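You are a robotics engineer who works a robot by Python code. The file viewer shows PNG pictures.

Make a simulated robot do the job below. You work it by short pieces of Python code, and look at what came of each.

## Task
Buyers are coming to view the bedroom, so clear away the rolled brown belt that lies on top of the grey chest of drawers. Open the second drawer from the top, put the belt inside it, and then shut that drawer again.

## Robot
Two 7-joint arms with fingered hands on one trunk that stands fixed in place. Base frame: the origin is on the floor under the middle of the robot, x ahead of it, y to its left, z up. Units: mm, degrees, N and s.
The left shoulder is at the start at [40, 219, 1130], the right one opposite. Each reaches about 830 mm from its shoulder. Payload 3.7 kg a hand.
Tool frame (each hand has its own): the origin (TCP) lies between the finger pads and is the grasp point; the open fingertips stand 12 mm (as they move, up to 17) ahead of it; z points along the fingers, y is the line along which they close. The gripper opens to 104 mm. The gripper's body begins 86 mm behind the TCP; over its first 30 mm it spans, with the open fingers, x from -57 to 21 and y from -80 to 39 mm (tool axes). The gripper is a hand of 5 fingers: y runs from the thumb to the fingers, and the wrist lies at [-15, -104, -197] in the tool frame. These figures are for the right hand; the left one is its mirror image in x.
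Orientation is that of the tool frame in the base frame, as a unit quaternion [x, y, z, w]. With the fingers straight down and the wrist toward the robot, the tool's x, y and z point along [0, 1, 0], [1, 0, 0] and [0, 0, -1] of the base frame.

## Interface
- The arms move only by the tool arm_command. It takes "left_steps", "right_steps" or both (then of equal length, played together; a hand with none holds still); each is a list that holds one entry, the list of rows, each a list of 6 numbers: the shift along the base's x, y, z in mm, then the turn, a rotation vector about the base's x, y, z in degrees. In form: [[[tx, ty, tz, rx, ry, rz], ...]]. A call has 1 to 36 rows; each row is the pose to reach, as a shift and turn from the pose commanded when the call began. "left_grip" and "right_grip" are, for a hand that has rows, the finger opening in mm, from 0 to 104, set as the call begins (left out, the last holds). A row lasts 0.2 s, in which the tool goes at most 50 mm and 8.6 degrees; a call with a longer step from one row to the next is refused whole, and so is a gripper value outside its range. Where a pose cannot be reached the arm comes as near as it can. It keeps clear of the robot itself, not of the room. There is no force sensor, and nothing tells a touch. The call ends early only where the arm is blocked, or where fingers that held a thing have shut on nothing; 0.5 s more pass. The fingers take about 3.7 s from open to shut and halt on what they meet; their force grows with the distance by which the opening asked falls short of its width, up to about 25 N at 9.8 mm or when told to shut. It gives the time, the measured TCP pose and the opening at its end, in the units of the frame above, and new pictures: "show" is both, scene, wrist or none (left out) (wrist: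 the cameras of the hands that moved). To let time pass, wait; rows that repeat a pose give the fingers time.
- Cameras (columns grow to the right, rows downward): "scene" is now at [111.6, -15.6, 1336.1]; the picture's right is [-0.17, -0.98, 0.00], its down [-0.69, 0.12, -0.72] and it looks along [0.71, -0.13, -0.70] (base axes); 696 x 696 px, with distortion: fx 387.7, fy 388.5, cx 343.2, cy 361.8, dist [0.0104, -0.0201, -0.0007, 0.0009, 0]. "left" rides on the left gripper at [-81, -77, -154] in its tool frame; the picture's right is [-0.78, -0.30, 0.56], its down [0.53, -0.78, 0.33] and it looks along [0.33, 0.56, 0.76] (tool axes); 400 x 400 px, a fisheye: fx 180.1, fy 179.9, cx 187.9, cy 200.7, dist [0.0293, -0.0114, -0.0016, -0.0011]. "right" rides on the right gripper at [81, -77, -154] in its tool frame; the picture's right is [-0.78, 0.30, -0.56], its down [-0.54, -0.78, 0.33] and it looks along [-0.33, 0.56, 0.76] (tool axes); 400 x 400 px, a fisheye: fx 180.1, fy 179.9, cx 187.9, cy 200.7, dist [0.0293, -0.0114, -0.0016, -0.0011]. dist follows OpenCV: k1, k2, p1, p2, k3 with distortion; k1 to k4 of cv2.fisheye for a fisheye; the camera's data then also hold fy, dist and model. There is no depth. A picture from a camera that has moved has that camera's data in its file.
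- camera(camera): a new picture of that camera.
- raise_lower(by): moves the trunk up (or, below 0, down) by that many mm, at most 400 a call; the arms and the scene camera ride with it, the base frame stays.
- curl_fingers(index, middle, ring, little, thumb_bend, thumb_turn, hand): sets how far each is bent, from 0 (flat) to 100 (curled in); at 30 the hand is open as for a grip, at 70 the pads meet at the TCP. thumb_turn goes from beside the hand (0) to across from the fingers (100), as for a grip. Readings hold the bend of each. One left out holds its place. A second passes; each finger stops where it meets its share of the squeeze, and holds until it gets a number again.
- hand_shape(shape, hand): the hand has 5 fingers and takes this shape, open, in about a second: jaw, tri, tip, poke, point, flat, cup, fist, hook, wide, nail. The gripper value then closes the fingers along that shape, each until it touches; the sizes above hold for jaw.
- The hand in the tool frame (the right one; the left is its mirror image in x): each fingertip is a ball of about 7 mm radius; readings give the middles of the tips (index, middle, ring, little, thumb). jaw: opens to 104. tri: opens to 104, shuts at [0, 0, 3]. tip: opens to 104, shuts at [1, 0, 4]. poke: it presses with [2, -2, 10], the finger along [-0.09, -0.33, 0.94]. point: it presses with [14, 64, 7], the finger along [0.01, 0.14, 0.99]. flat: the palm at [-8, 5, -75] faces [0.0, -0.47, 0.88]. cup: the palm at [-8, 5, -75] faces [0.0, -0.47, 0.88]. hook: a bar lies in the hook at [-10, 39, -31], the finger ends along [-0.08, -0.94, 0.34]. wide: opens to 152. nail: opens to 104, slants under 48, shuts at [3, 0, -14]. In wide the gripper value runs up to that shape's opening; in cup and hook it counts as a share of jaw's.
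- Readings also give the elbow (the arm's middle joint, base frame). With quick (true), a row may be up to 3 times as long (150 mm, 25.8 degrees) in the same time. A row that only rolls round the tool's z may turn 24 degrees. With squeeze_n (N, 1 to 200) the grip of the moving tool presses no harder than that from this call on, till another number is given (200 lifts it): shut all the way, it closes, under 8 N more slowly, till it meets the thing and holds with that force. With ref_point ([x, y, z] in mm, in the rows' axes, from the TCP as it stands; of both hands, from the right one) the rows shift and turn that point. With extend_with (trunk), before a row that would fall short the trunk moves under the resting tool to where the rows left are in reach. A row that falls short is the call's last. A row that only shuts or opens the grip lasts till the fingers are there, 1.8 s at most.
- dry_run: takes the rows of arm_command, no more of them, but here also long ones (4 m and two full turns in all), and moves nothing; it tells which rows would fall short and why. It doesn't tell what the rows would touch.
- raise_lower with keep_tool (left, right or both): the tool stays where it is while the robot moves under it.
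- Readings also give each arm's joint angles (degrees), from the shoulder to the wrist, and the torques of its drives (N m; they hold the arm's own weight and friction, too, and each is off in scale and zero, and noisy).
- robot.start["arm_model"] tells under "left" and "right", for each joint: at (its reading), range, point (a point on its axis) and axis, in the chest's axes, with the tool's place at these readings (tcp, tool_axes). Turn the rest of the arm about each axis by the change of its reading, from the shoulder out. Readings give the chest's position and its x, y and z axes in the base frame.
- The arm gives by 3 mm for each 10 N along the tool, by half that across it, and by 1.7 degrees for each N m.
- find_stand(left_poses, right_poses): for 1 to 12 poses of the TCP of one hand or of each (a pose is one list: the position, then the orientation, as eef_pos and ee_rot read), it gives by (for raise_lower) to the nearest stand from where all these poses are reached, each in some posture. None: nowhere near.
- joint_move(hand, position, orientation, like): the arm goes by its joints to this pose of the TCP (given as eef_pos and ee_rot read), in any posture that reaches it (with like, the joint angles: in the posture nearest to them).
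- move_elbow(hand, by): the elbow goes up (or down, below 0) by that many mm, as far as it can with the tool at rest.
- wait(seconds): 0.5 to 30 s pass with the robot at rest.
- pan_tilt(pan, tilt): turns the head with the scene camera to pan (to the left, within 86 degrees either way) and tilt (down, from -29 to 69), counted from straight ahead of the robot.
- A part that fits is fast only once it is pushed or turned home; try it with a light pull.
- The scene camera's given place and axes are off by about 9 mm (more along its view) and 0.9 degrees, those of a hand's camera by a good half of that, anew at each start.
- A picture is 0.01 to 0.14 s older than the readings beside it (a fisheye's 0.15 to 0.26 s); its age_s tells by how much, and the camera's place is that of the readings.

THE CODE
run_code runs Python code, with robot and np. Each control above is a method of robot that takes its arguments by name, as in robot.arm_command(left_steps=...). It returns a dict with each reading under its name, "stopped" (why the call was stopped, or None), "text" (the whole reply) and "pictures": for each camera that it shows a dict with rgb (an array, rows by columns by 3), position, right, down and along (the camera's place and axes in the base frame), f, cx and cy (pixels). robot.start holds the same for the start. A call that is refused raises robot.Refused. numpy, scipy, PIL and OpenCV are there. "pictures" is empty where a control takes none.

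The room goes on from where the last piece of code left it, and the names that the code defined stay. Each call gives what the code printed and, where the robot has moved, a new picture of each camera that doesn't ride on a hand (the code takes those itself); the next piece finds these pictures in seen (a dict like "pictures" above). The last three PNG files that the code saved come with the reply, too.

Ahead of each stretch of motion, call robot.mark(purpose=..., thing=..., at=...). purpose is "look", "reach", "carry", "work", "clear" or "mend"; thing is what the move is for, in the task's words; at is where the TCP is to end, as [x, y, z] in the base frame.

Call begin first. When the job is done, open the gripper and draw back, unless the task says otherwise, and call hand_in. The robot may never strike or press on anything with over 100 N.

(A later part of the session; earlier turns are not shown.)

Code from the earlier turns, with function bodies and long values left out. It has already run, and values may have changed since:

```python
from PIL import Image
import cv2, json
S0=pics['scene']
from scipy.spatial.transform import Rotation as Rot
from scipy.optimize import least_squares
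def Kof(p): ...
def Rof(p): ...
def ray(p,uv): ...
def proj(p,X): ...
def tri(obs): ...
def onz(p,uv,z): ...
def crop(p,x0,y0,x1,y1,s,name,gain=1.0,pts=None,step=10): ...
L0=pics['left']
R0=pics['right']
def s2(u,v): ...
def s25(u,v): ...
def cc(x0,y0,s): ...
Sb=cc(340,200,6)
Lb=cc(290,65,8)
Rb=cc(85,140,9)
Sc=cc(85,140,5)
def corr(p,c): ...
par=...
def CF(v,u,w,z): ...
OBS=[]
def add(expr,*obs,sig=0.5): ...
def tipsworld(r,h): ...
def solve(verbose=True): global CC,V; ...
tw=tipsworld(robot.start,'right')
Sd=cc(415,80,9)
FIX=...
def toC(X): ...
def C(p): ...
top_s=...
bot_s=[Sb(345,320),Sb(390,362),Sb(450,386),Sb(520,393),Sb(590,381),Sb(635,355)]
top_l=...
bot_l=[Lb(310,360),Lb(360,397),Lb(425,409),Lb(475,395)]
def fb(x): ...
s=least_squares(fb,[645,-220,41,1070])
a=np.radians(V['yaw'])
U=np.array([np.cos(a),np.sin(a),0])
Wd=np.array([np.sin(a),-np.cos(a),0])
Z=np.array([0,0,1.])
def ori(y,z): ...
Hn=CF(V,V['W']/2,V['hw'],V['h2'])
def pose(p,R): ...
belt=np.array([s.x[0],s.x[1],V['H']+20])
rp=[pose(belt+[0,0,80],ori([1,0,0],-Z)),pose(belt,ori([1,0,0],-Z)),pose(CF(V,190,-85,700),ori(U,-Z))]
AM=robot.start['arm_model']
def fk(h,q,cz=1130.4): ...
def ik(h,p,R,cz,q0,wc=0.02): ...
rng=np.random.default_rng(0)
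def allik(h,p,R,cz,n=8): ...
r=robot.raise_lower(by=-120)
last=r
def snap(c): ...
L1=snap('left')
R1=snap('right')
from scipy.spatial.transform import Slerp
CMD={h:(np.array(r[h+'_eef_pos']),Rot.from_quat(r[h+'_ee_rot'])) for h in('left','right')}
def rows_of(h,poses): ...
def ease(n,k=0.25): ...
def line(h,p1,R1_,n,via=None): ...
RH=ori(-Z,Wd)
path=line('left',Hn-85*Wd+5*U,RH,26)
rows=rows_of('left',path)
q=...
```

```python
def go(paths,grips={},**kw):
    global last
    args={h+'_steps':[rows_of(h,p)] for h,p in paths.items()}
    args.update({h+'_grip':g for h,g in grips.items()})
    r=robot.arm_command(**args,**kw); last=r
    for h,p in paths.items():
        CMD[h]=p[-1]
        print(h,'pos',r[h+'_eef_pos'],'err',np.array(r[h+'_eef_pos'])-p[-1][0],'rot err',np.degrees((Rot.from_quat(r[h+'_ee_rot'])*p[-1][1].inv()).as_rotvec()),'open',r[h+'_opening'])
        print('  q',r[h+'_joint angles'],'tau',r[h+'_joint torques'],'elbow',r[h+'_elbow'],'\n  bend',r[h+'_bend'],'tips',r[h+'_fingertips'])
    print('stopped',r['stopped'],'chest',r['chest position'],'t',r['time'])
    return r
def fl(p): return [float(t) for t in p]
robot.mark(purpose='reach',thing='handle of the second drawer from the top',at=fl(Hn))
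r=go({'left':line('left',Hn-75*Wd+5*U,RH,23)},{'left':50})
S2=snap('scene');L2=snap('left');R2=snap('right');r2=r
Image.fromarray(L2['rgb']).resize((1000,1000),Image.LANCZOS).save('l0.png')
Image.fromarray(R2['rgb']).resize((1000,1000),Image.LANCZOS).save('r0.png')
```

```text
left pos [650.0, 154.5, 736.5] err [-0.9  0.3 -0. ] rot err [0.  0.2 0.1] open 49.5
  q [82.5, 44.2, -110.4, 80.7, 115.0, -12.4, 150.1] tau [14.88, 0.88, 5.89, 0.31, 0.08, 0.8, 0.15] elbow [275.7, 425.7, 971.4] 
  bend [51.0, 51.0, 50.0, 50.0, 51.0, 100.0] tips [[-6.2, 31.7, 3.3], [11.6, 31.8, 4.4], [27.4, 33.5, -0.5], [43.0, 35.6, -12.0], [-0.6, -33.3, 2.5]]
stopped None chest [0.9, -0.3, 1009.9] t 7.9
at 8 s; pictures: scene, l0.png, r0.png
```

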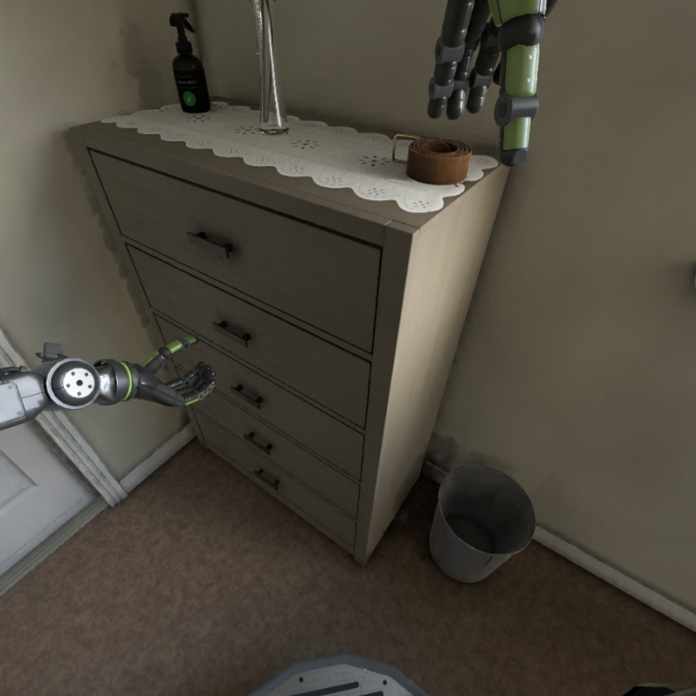

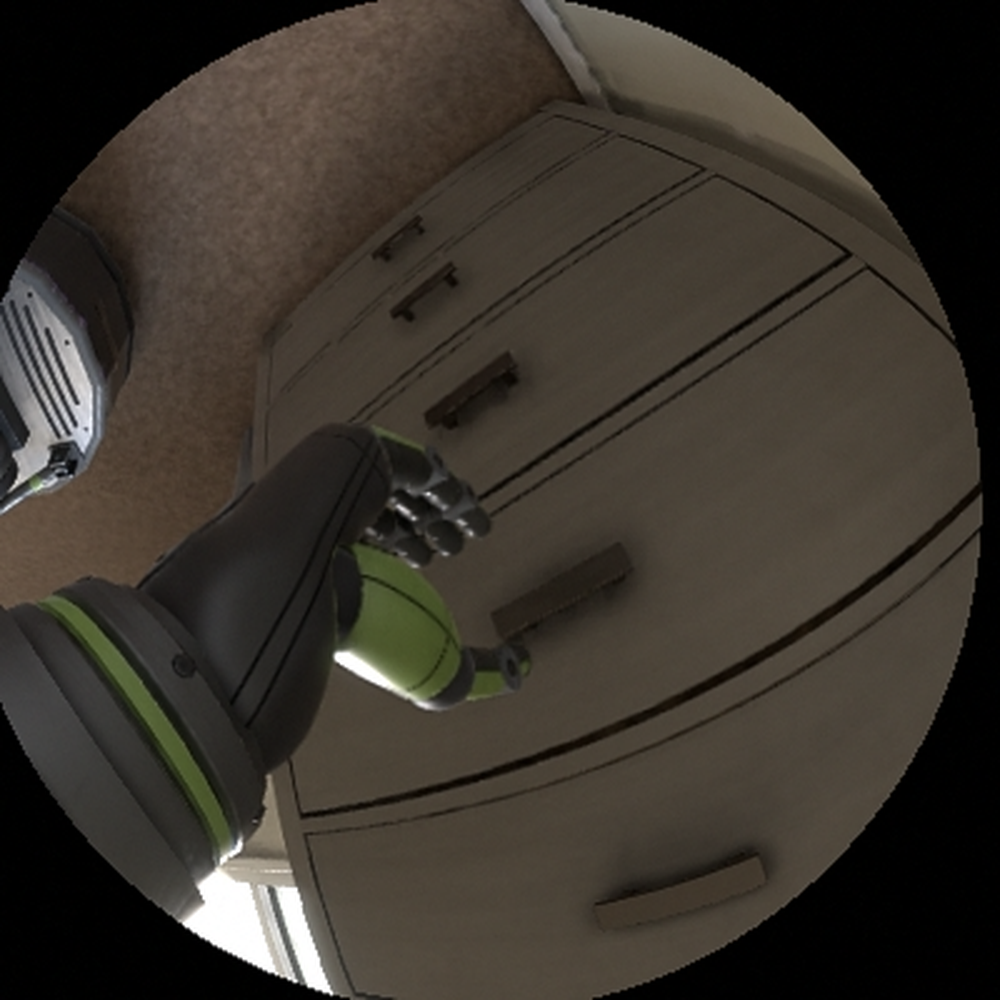

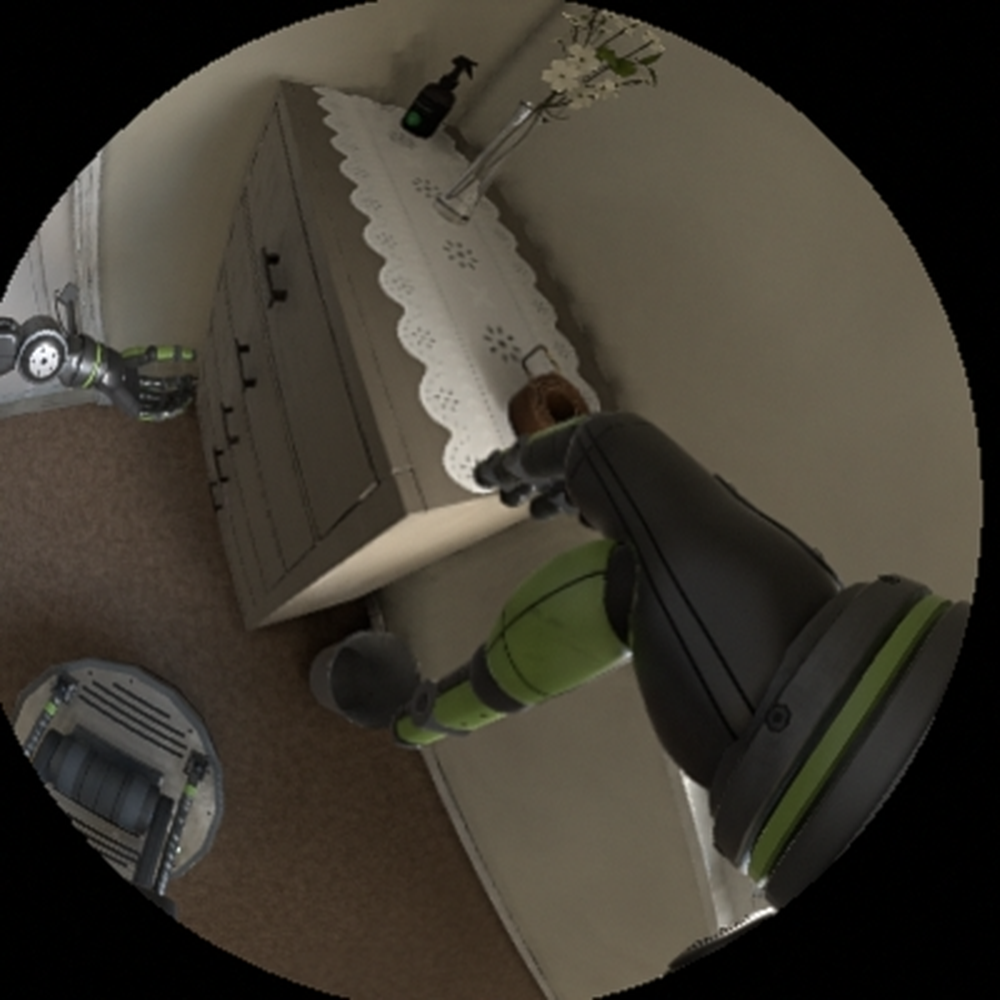

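```python
def hpts(hs=('h1','h2','h3')):
    return np.array([CF(V,V['W']/2+a*V['hl'],V['hw'],V[h]+b*V['hh']) for h in hs for a in(-1,1) for b in(-1,1)])
crop(L2,150,130,270,280,9,'a.png',1.8,pts=proj(C(L2),hpts()))
crop(L2,105,300,325,400,6,'b.png',1.8,pts=proj(C(L2),hpts()))
crop(S2,165,220,275,410,7,'c.png',1.8,pts=proj(C(S2),np.r_[hpts(),tipsworld(r2,'left')]))
```

```text
at 8 s; pictures: a.png, b.png, c.png
```

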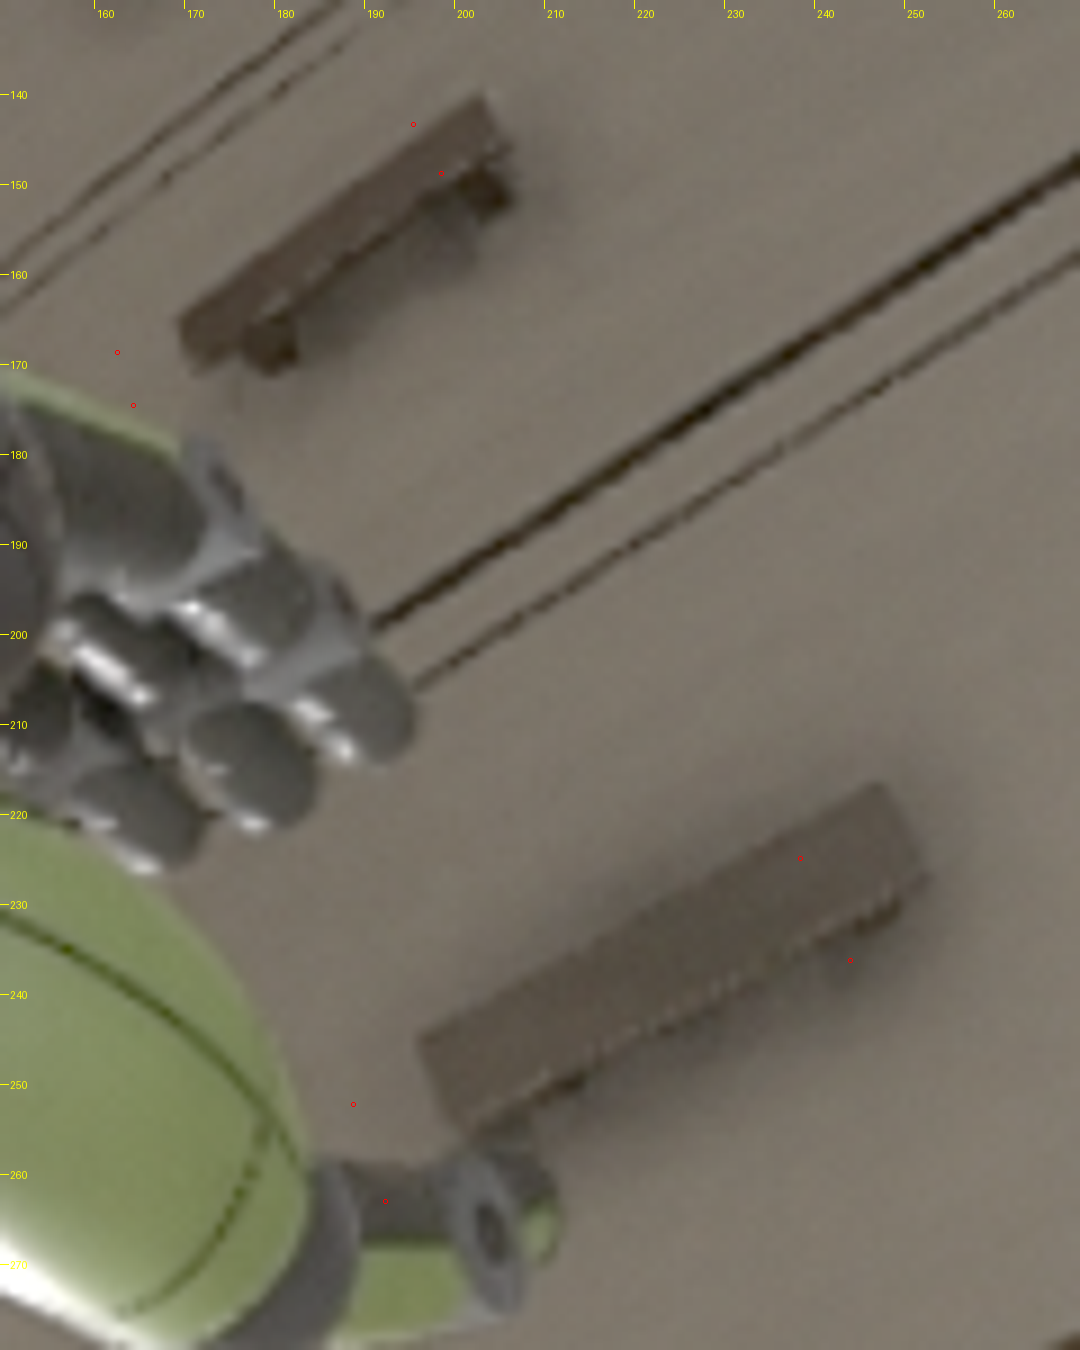

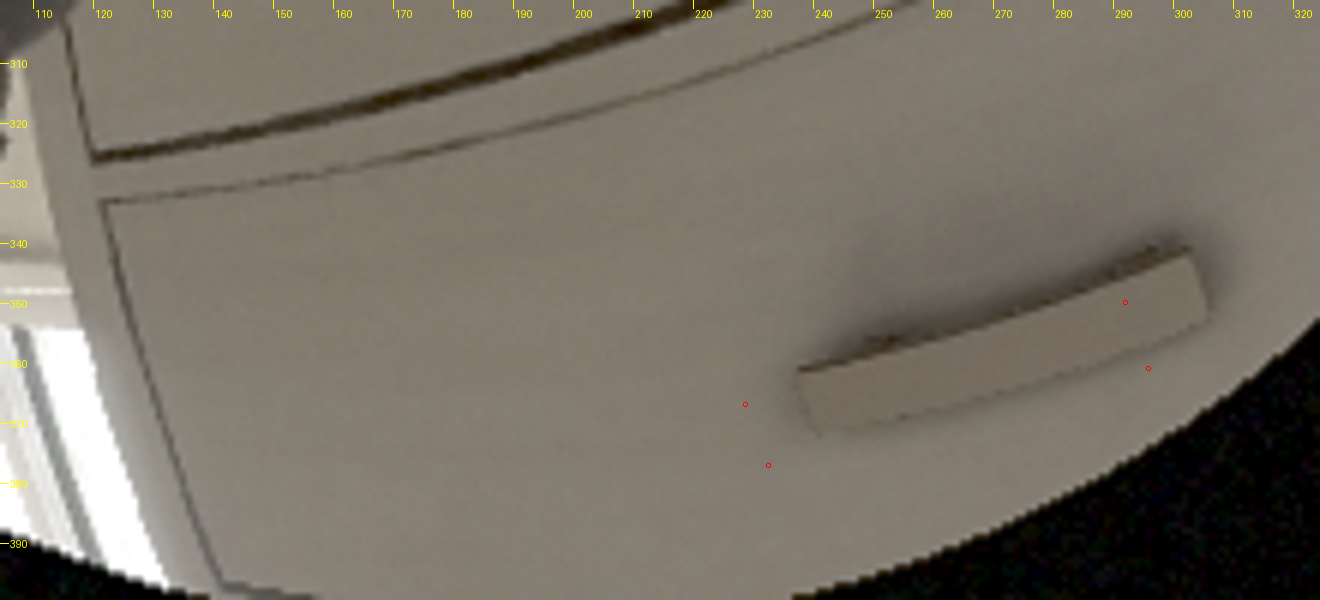

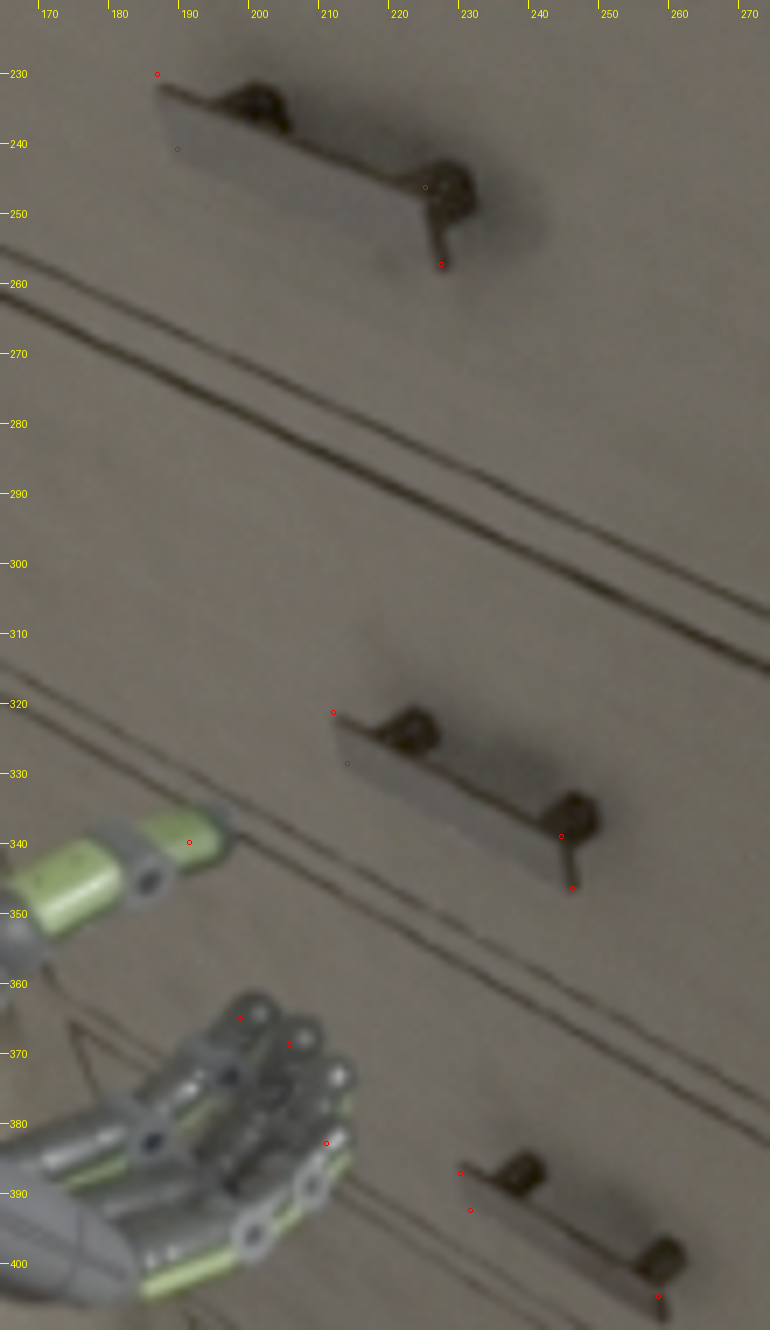

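```python
crop(L2,260,55,370,125,10,'a.png',1.8)
crop(R2,45,90,130,185,12,'b.png',1.8,pts=proj(C(R2),np.r_[hpts(),tipsworld(r2,'left')]))
crop(S2,340,125,520,440,4,'c.png',1.6)
```

```text
at 8 s; pictures: a.png, b.png, c.png
```

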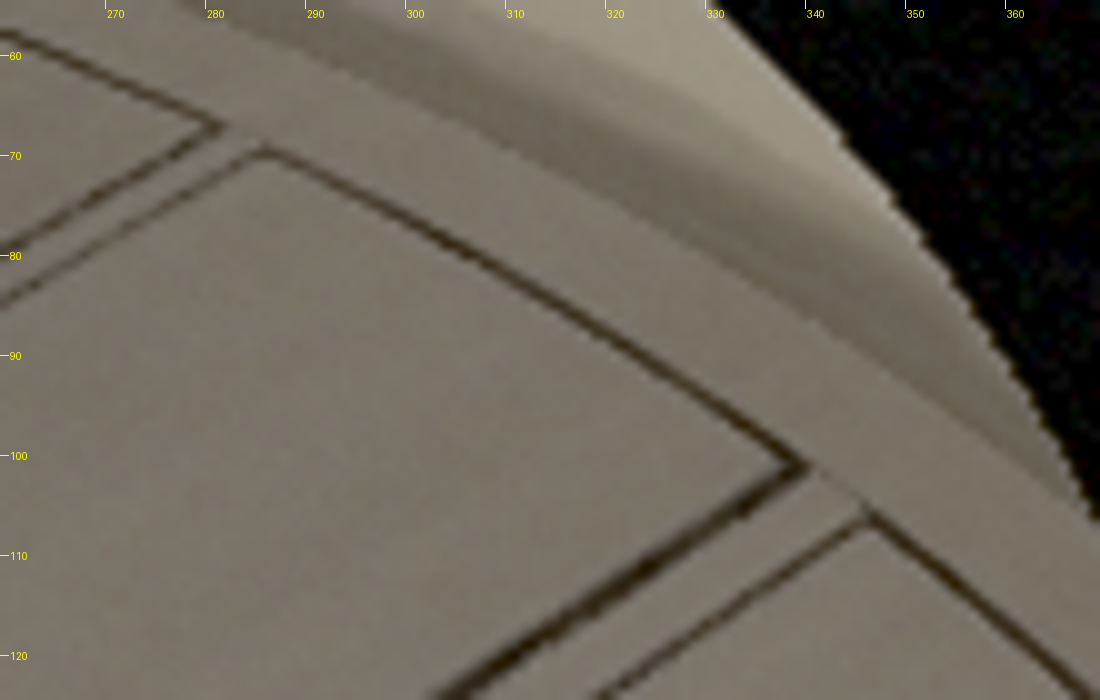

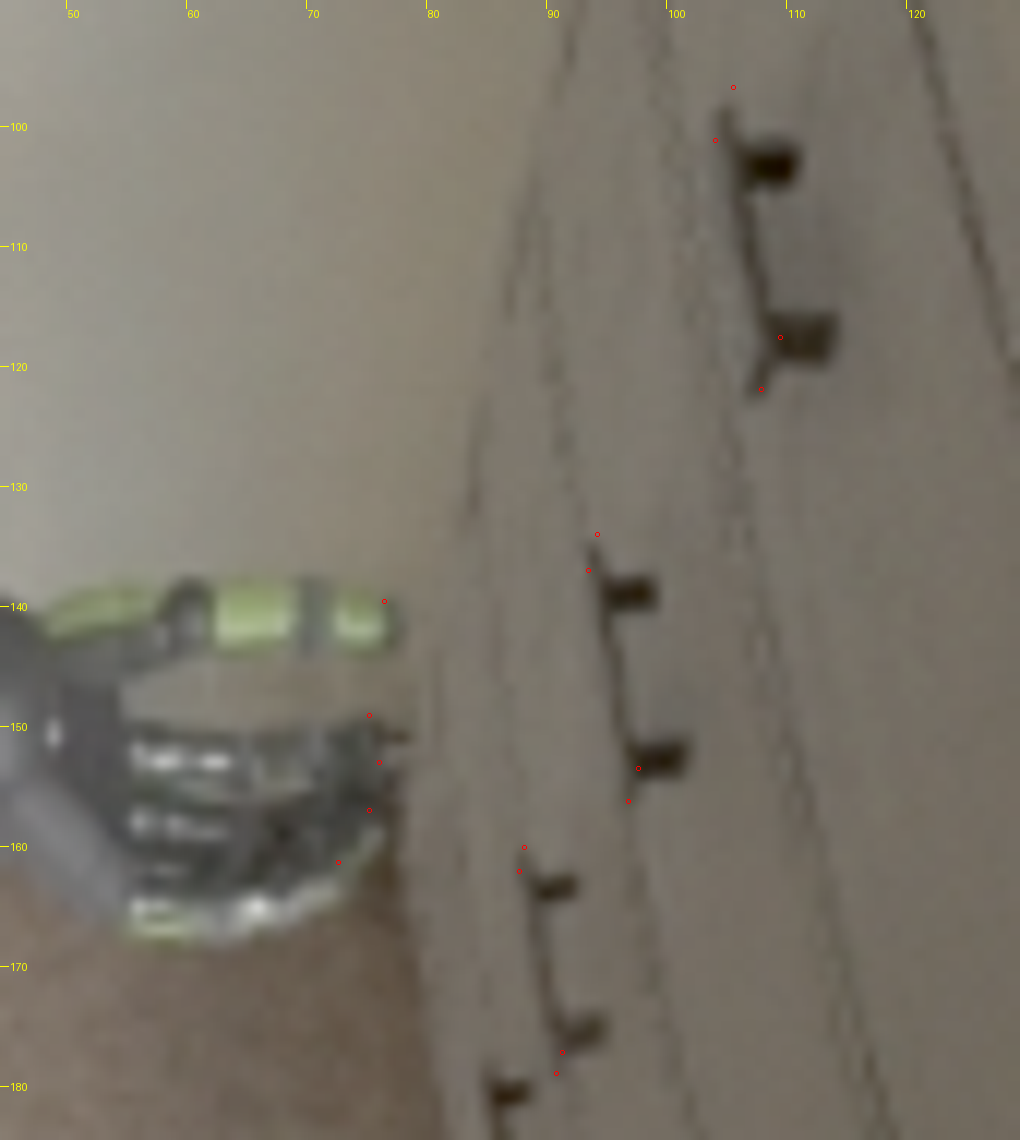

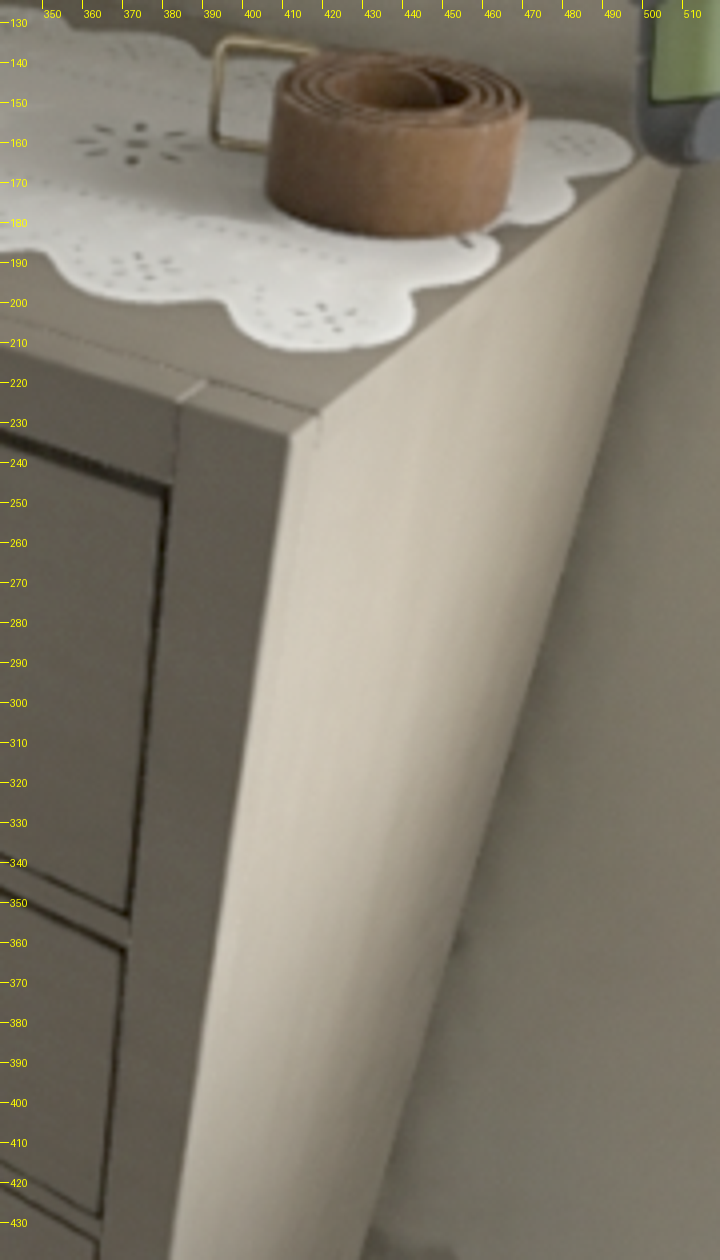

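```python
A=cc(150,130,9);B=cc(105,300,6);Cc=cc(165,220,7);Dd=cc(260,55,10);E=cc(45,90,12);F=cc(340,125,4)
par.update(d3b=485,d4t=465,hf=-17)
add('W/2+hl,hf,h2-hh',(L2,A(878,781)))
add('W/2+hl,hf,h2+hh',(L2,A(931,877)))
add('W/2-hl,hf,h2-hh',(L2,A(415,1040)))
add('W/2-hl,hf,h2+hh',(L2,A(457,1128)),sig=.8)
add('W/2+hl,hf,h3-hh',(L2,A(481,92)))
add('W/2+hl,hf,h3+hh',(L2,A(508,141)),sig=.8)
add('W/2-hl,hf,h3-hh',(L2,A(176,322)))
add('W/2-hl,hw,h3+hh',(L2,A(196,372)),sig=.8)
add('W/2+hl,hf,h1-hh',(L2,B(1190,252)))
add('W/2+hl,hf,h1+hh',(L2,B(1212,318)))
add('W/2-hl,hf,h1-hh',(L2,B(796,373)))
add('W/2-hl,hf,h1+hh',(L2,B(819,436)))
add('du,0,d2t',(L2,B(94,158)),(S2,F(125,950)))
add('du,0,d1b',(L2,B(104,203)),(S2,F(128,916)))
add('du,0,d1t',(L2,B(223,586)),(S2,F(168,491)),sig=.7)
add('du,0,d2b',(S2,F(100,1217)))
add('du,0,d3t',(S2,F(98,1241)))
add('W-du,0,d2b',(L2,Dd(871,516)),(S2,Cc(58,997)))
add('W-du,0,d3t',(L2,Dd(803,466)),(S2,Cc(71,1025)))
add('W-du,0,d3b',(L2,Dd(265,149)))
add('W-du,0,d4t',(L2,Dd(221,126)))
add('0,0,H',(S2,F(290,436)),sig=.7)
add('f1u,fw,H+1',(S2,F(137,144)),(L1,s25(753,180)),(R2,s25(502,343)),sig=.5)
add('f2u,fw,H+1',(L1,s25(636,189)),(R2,s25(460,254)),sig=.6)
add('g1u,g1w,H+1',(S2,F(329,319)),(L1,s25(896,252)),sig=.6)
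add('b1u,b1w,b1z',(S2,F(222,42)),sig=.8)
add('b1u,b1w,b2z',(S2,F(213,141)),sig=.8)
add('W/2+hl,hw,h1+hh',(S2,Cc(158,86)),(R2,E(726,103)),sig=.6)
add('W/2-hl,hw,h1-hh',(S2,Cc(444,271)),(R2,E(753,396)),sig=.6)
add('W/2+hl,hw,h2+hh',(S2,Cc(334,716)),(R2,E(592,543)),sig=.6)
add('W/2-hl,hw,h2-hh',(S2,Cc(573,890)),sig=.6)
add('W/2+hl,hw,h3+hh',(S2,Cc(459,1163)),sig=.6)
add('W/2-hl,hw,h3-hh',(S2,Cc(664,1321)),sig=.6)
add('W/2+ps,pw,h1',(S2,Cc(257,107)),(R2,E(772,164)),sig=.8)
add('W/2-ps,pw,h1',(S2,Cc(445,191)),(R2,E(805,338)),sig=.8)
add('W/2+ps,pw,h2',(S2,Cc(411,733)),(R2,E(631,594)),sig=.8)
add('W/2-ps,pw,h2',(S2,Cc(571,819)),(R2,E(661,759)),sig=.8)
add('W/2+ps,pw,h3',(S2,Cc(521,1174)),(R2,E(555,887)),(L2,A(487,190)),sig=.8)
add('W/2-ps,pw,h3',(S2,Cc(661,1260)),(R2,E(585,1031)),(L2,A(272,349)),sig=.8)
PC={}
def solve(verbose=True):
    global V,CC,PC,U,Wd,Hn
    keys=list(par); ids=list(dict.fromkeys([id(o[2]) for o in OBS])); nk=len(keys)
    def un(x): return dict(zip(keys,x[:nk])),dict(zip('slr',x[nk:nk+18].reshape(3,6))),dict(zip(ids,x[nk+18:].reshape(-1,6)))
    groups={i:[o for o in OBS if id(o[2])==i] for i in ids}
    def f(x,show=False):
        v,c,pc=un(x); res=[]
        cp=lambda p:corr(p,c[p['cam']]+pc.get(id(p),0))
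        for i,g in groups.items():
            uvs=proj(cp(g[0][2]),[CF(v,*eval(o[1],{},v)) for o in g])
            for o,uv in zip(g,uvs):
                d=uv-o[3]; res+=list(d/o[4])
                if show and np.abs(d).max()>1.7*o[4]: print('  ',o[0],o[2]['cam'],d)
        for X,p,uv,sig in FIX:
            d=proj(cp(p),X)[0]-uv; res+=list(d/sig)
            if show: print('  fix',p['cam'],d)
        res+=list(c['s']/[5,5,8,.55,.55,.55])+list(c['l']/[3,3,4,.32,.32,.32])+list(c['r']/[3,3,4,.32,.32,.32])
        for i in ids: res+=list(pc[i]/[1.2,1.2,1.2,.12,.12,.12])
        return np.array(res)
    s=least_squares(f,np.r_[[V.get(k,par[k]) for k in keys],CC['s'],CC['l'],CC['r'],np.zeros(6*len(ids))],loss='soft_l1',f_scale=1.5)
    V,CC,PC=un(s.x); sd=np.sqrt(np.abs(np.diag(np.linalg.pinv(s.jac.T@s.jac))))
    a=np.radians(V['yaw']); U=np.array([np.cos(a),np.sin(a),0]); Wd=np.array([np.sin(a),-np.cos(a),0]); Hn=CF(V,V['W']/2,V['hw'],V['h2'])
    if verbose:
        f(s.x,True); print('cost',s.cost)
        print({k:(round(float(V[k]),1),round(float(e),1)) for k,e in zip(keys,sd)}); print({k:np.round(v,2).tolist() for k,v in CC.items()}); print([np.round(v,2).tolist() for v in PC.values()])
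def C(p): return corr(p,CC[p['cam']]+PC.get(id(p),0))
solve(); print(Hn,toC(Hn),toC(r2['left_eef_pos']))
crop(L2,150,130,270,280,9,'a.png',1.8,pts=proj(C(L2),np.r_[hpts(),tipsworld(r2,'left')]))
crop(R2,45,90,130,185,12,'b.png',1.8,pts=proj(C(R2),np.r_[hpts(),tipsworld(r2,'left'),[CF(V,V['W']/2+a*V['ps'],w,V[h]) for h in('h1','h2','h3') for a in(-1,1) for w in (0,)]]))
crop(S2,0,300,270,440,5,'c.png',1.5,pts=proj(C(S2),np.r_[hpts(),tipsworld(r2,'left'),[L2['position']]]))
```

```text
W,0,H s [1.4 0.3]
   0,D,H s [-1.8  0.2]
   W-du,0,d1b s [1.  0.9]
   W,0,H l [0.7 1.4]
   du,0,d1t r [-0.3  1.4]
   W/2+hl,hw,h2+hh r [-0.2 -1. ]
   du,0,d2t l [-0.1  1.7]
   du,0,d1b l [-0.1  1.4]
   W-du,0,d2b l [-0.9  0.5]
   W-du,0,d3t l [-0.9  0.4]
   W-du,0,d2b s [-20.7 -54.3]
   W-du,0,d3t s [-20.3 -52.6]
   W/2+ps,pw,h1 s [-0.2  1.7]
  fix s [ 0.9 -0.8]
  fix s [ 0.2 -0.2]
  fix s [1.2 1. ]
  fix s [-1.8  0.5]
cost 514.6831294640896
{'ox': (482.4, 2.2), 'oy': (-153.8, 1.3), 'yaw': (45.8, 0.2), 'H': (1027.1, 1.4), 'W': (685.9, 2.3), 'D': (340.7, 2.7), 'f1u': (158.1, 0.9), 'fw': (176.4, 1.0), 'f2u': (290.3, 1.3), 'f3u': (421.6, 1.7), 'f4u': (552.4, 2.1), 'g1u': (26.1, 0.7), 'g1w': (73.1, 0.8), 'g2u': (92.8, 0.9), 'g2w': (74.4, 1.0), 'g3u': (24.1, 1.3), 'g3w': (275.6, 2.3), 'gu': (598.4, 5.3), 'gw': (200.3, 3.9), 'gz': (1050.6, 2.8), 'du': (35.8, 0.7), 'd1t': (1000.3, 1.5), 'd1b': (832.4, 2.1), 'd2t': (814.6, 2.1), 'd2b': (647.2, 2.7), 'd3t': (630.0, 2.8), 'ps': (31.8, 0.5), 'pw': (-2.7, 0.7), 'hw': (-16.6, 0.6), 'hl': (45.1, 0.3), 'hh': (8.9, 0.3), 'h1': (913.3, 1.7), 'h2': (726.5, 2.2), 'h3': (542.6, 2.9), 'h4': (342.0, 8.5), 'zb': (23.6, 11.9), 'b1u': (132.8, 1.2), 'b1w': (189.5, 2.0), 'b1z': (1063.0, 1.7), 'b2z': (1030.2, 1.8), 'd3b': (470.5, 3.5), 'd4t': (453.9, 3.6), 'hf': (-17.3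, 1.1)}
{'s': [-0.74, 2.59, -4.63, -0.11, 0.13, -1.23], 'l': [-4.7, -3.36, -2.81, -0.22, -0.1, -0.66], 'r': [3.07, 0.87, 4.26, 0.12, 0.04, -0.17]}
[[-1.1, -0.56, 0.5, -0.1, 0.11, -0.03], [0.17, 0.48, -0.13, -0.02, 0.08, -0.06], [-0.01, 0.22, 0.38, -0.02, -0.02, -0.09], [-0.41, -0.19, 0.41, -0.07, -0.12, 0.06], [1.03, 0.73, -0.61, 0.09, -0.1, -0.0], [-0.29, -0.76, -0.52, 0.05, 0.01, -0.06], [0.43, -0.08, -0.06, 0.04, 0.03, 0.06]]
[709.7 103.6 726.5] [343.  -16.6 726.5] [337.9 -94.9 736.5]
at 8 s; pictures: a.png, b.png, c.png
```

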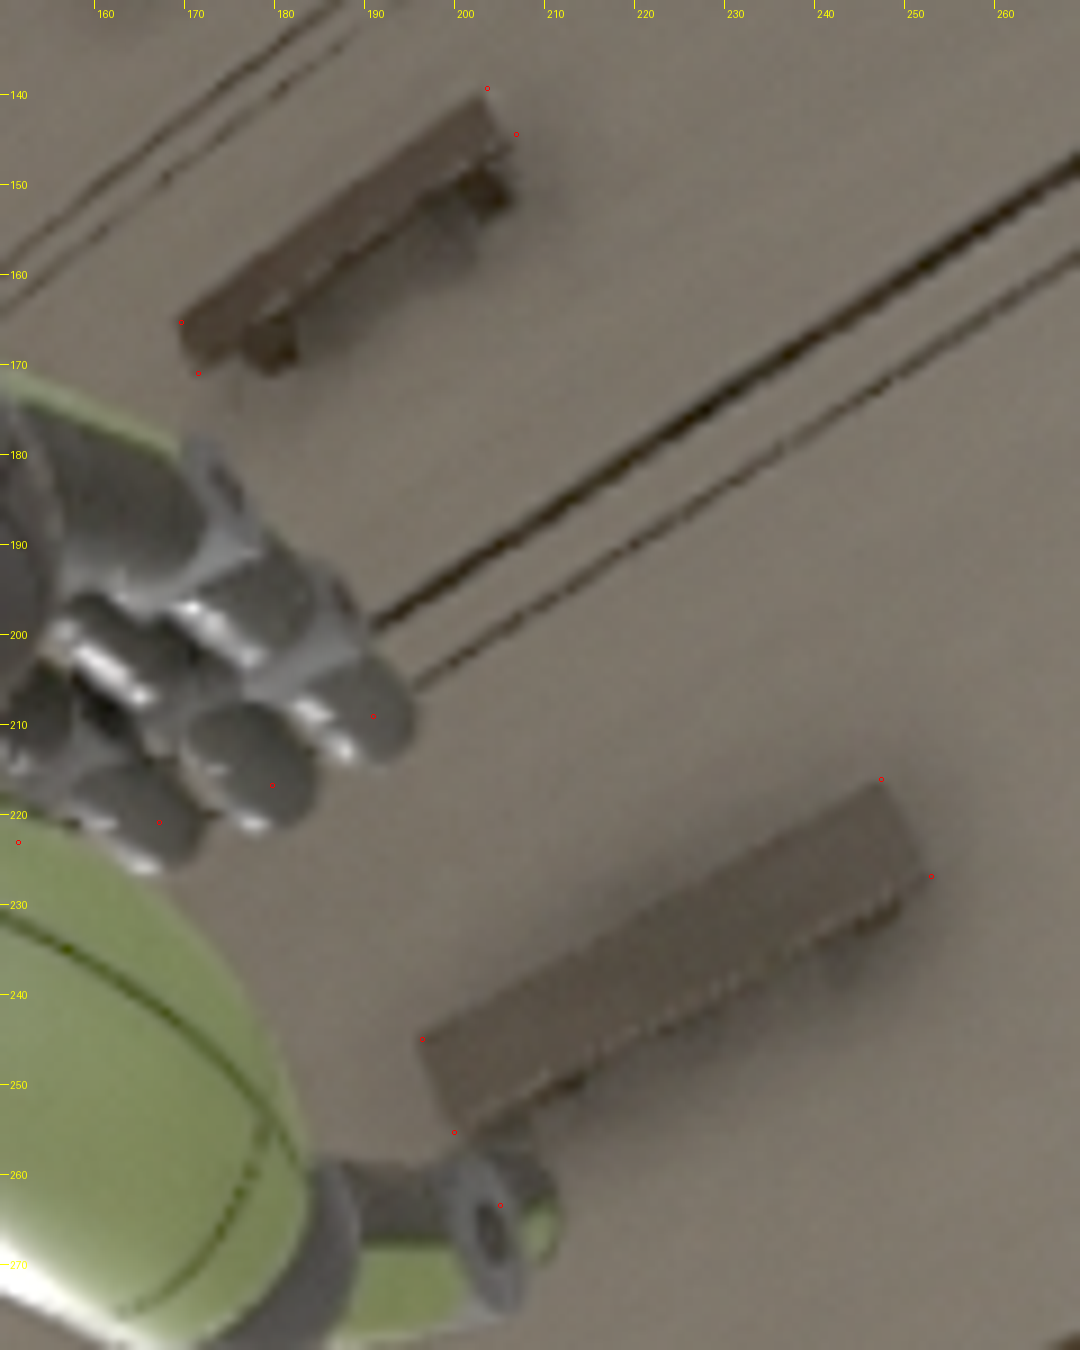

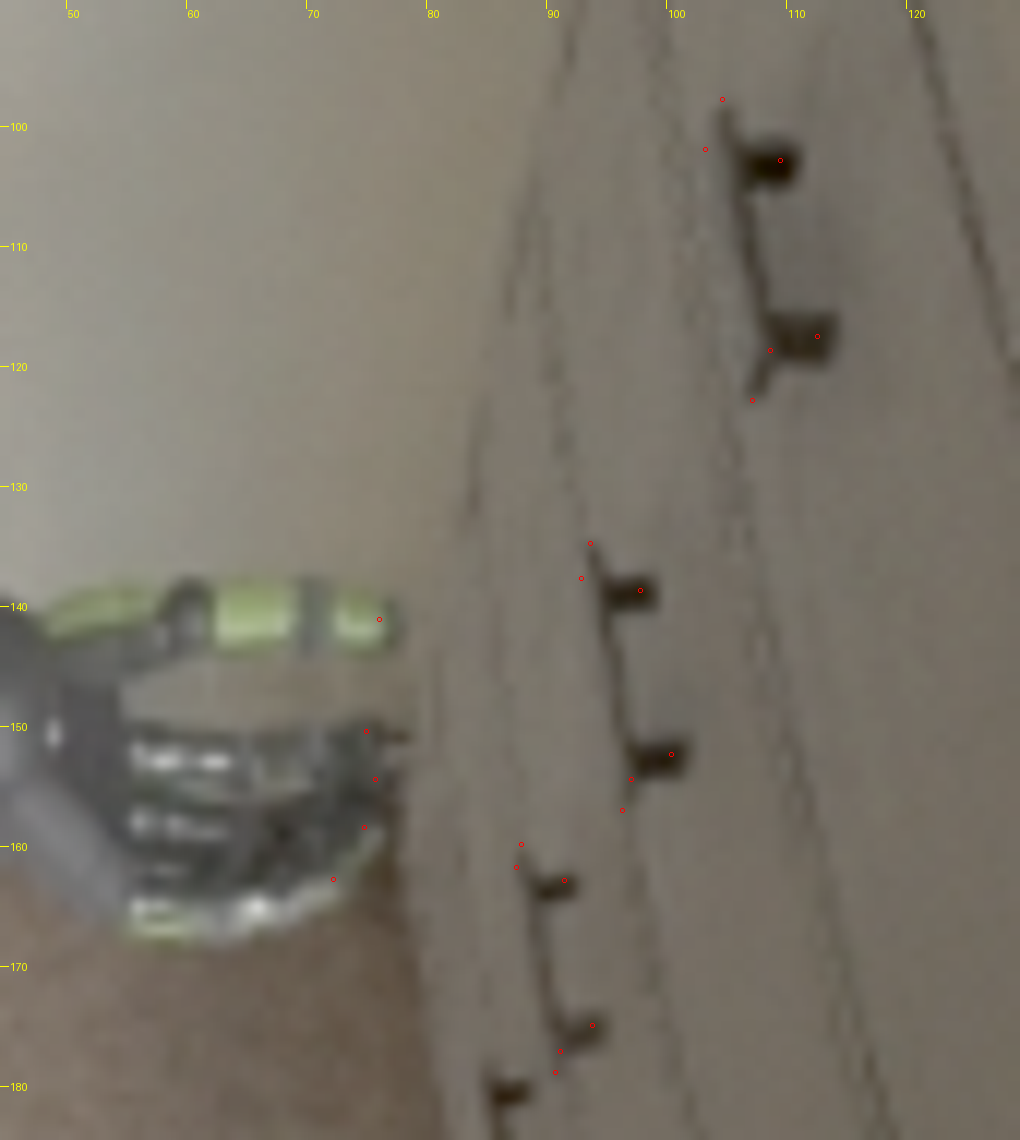

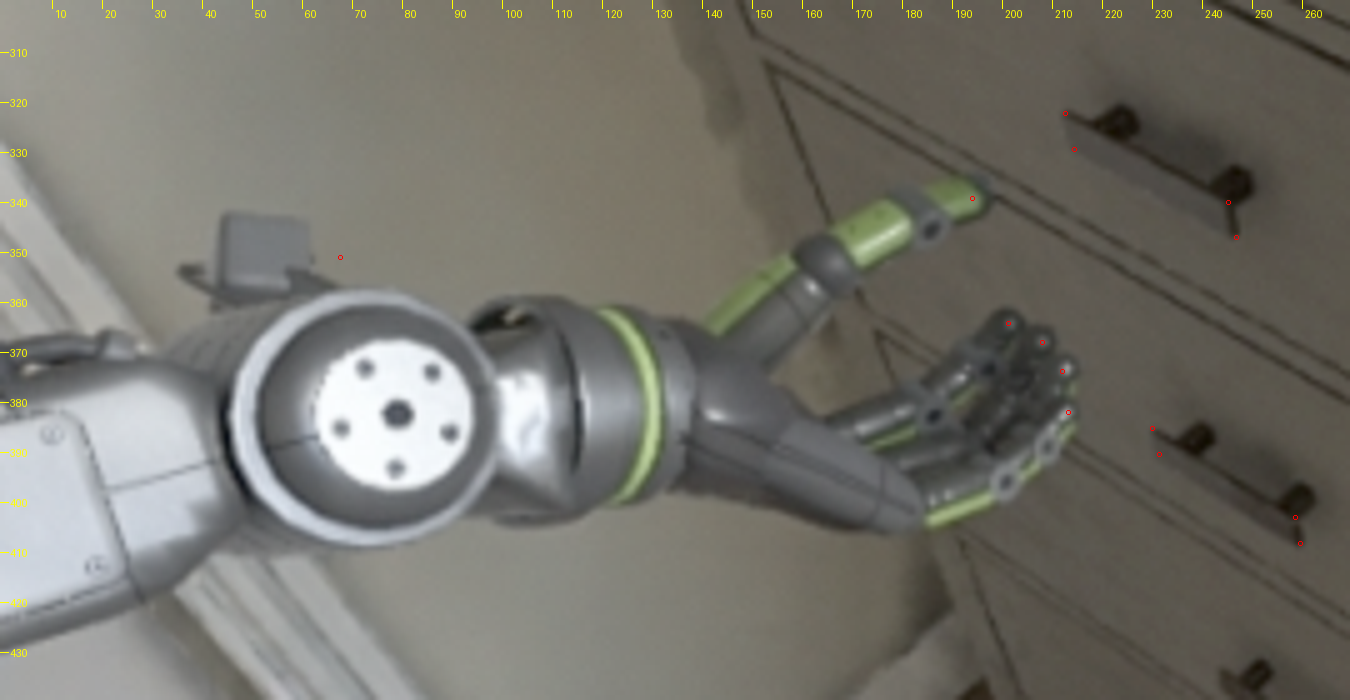

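```python
OBS=[o for o in OBS if not(o[2] is S2 and o[0] in('W-du,0,d2b','W-du,0,d3t'))]
G=cc(0,300,5)
add('W-du,0,d3b',(S2,Cc(58,997)),sig=.8);add('W-du,0,d4t',(S2,Cc(71,1025)))
add('W-du,0,d2b',(S2,G(754,34)),sig=.6);add('W-du,0,d3t',(S2,G(767,62)))
tl=tipsworld(r2,'left')
FIX+=[(tl[0],L2,np.array(A(370,713)),1.),(tl[1],L2,np.array(A(272,780)),1.),(tl[2],L2,np.array(A(156,826)),1.),
 (tl[0],S2,np.array(Cc(256,1014)),1.),(tl[1],S2,np.array(Cc(300,1038)),1.),(tl[2],S2,np.array(Cc(336,1076)),1.),(tl[4],S2,np.array(Cc(208,835)),1.2),(tl[4],R2,np.array(E(379,622)),.8)]
solve(); print(Hn,toC(Hn),toC(r2['left_eef_pos']))
```

```text
W,0,H s [1.3 0.4]
   W,0,H l [0.6 1.4]
   du,0,d1t r [-0.3  1.6]
   W/2+hl,hw,h2+hh r [-0.2 -0.9]
   du,0,d2t l [-0.2  2.1]
   du,0,d1b l [-0.2  1.9]
   W-du,0,d2b l [-0.1  0.9]
   W-du,0,d3t l [-0.   0.9]
   W-du,0,d4t l [-0.9 -0.2]
   W/2+ps,pw,h1 s [-0.4  1.4]
   W-du,0,d3b s [-0.4 -1.6]
   W-du,0,d4t s [-0.3 -0.9]
  fix s [ 0.9 -0.7]
  fix s [ 0.2 -0.2]
  fix s [1.2 1.1]
  fix s [-1.8  0.4]
  fix l [0.2 0.3]
  fix l [0.  0.5]
  fix l [ 0.4 -0.5]
  fix s [-0.2 -0.1]
  fix s [0.4 0.2]
  fix s [-0.8  0.6]
  fix s [-0.4  0.4]
  fix r [ 0.  -0.1]
cost 80.53890953139502
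{'ox': (481.9, 1.2), 'oy': (-153.1, 0.9), 'yaw': (45.8, 0.2), 'H': (1027.7, 0.8), 'W': (686.1, 1.7), 'D': (340.8, 2.5), 'f1u': (158.0, 0.9), 'fw': (176.6, 0.9), 'f2u': (290.1, 1.1), 'f3u': (421.4, 1.5), 'f4u': (552.4, 1.8), 'g1u': (25.9, 0.7), 'g1w': (73.2, 0.8), 'g2u': (92.5, 0.9), 'g2w': (74.5, 0.9), 'g3u': (24.0, 1.3), 'g3w': (275.4, 2.2), 'gu': (598.4, 5.2), 'gw': (200.5, 3.9), 'gz': (1051.3, 2.5), 'du': (35.4, 0.7), 'd1t': (1001.1, 0.9), 'd1b': (833.6, 1.2), 'd2t': (815.7, 1.1), 'd2b': (649.7, 1.2), 'd3t': (632.6, 1.3), 'ps': (31.8, 0.5), 'pw': (-1.9, 0.6), 'hw': (-15.8, 0.5), 'hl': (45.1, 0.2), 'hh': (8.9, 0.3), 'h1': (913.5, 0.7), 'h2': (726.8, 0.9), 'h3': (542.1, 1.3), 'h4': (343.1, 8.0), 'zb': (27.9, 10.5), 'b1u': (132.8, 1.2), 'b1w': (189.8, 2.0), 'b1z': (1063.3, 1.3), 'b2z': (1030.5, 1.4), 'd3b': (469.3, 2.4), 'd4t': (450.9, 2.6), 'hf': (-17.0, 1.1)}
{'s': [-1.38, 2.3, -4.5, -0.12, 0.18, -1.23], 'l': [-4.35, -2.78, -3.5, -0.14, -0.17, -0.66], 'r': [2.58, 0.93, 3.88, 0.14, 0.08, -0.14]}
[[-0.41, -0.12, 0.35, -0.05, 0.03, -0.0], [0.11, 0.58, 0.02, -0.04, 0.09, -0.07], [-0.11, 0.28, 0.32, -0.02, -0.02, -0.08], [-0.25, -0.24, 0.11, -0.02, -0.14, 0.08], [0.33, 0.25, -0.45, 0.05, -0.02, -0.03], [-0.38, -0.75, -0.41, 0.04, 0.01, -0.07], [0.49, -0.14, -0.02, 0.04, 0.03, 0.06]]
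[710.  103.6 726.8] [343.  -15.8 726.8] [337.7 -94.2 736.5]
at 8 s; pictures: none, as the robot has not moved
```

```python
RH=ori(-Z,Wd)
Gp=CF(V,V['W']/2+6,-13.5,V['h2'])
robot.mark(purpose='reach',thing='handle of the second drawer from the top',at=fl(Gp))
r=go({'left':line('left',Gp,RH,7,via=Gp-45*Wd)})
S3=snap('scene');L3=snap('left');R3=snap('right');r3=r
print(toC(tipsworld(r,'left')))
def views(S,L,R_,r):
    P=np.array(r['left_eef_pos'])
    u,v=proj(C(S),P)[0].astype(int); crop(S,max(u-70,0),v-50,u+50,v+60,8,'a.png',1.7)
    crop(L,130,170,270,310,7,'b.png',1.7)
    u,v=proj(C(R_),P)[0].astype(int); crop(R_,max(u-40,0),v-35,u+30,v+35,13,'c.png',1.7)
views(S3,L3,R3,r)
```

```text
left pos [713.0, 105.4, 727.8] err [-2.8 -0.9  1. ] rot err [0.  0.2 0. ] open 49.5
  q [75.8, 29.4, -99.9, 59.3, 119.3, -19.7, 142.2] tau [16.42, 1.54, 5.24, 0.54, 0.19, 0.8, 0.23] elbow [313.1, 358.1, 935.6] 
  bend [51.0, 51.0, 50.0, 50.0, 51.0, 100.0] tips [[-6.2, 31.7, 3.3], [11.6, 31.8, 4.4], [27.4, 33.5, -0.5], [43.0, 35.6, -12.0], [-0.6, -33.3, 2.5]]
stopped None chest [1.2, -0.7, 1009.9] t 9.7
[[352.6 -11.6 696.1]
 [334.8 -10.5 696. ]
 [319.  -15.4 694.4]
 [303.4 -26.9 692.3]
 [347.1 -12.3 761.1]]
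at 10 s; pictures: scene, a.png, b.png, c.png
```

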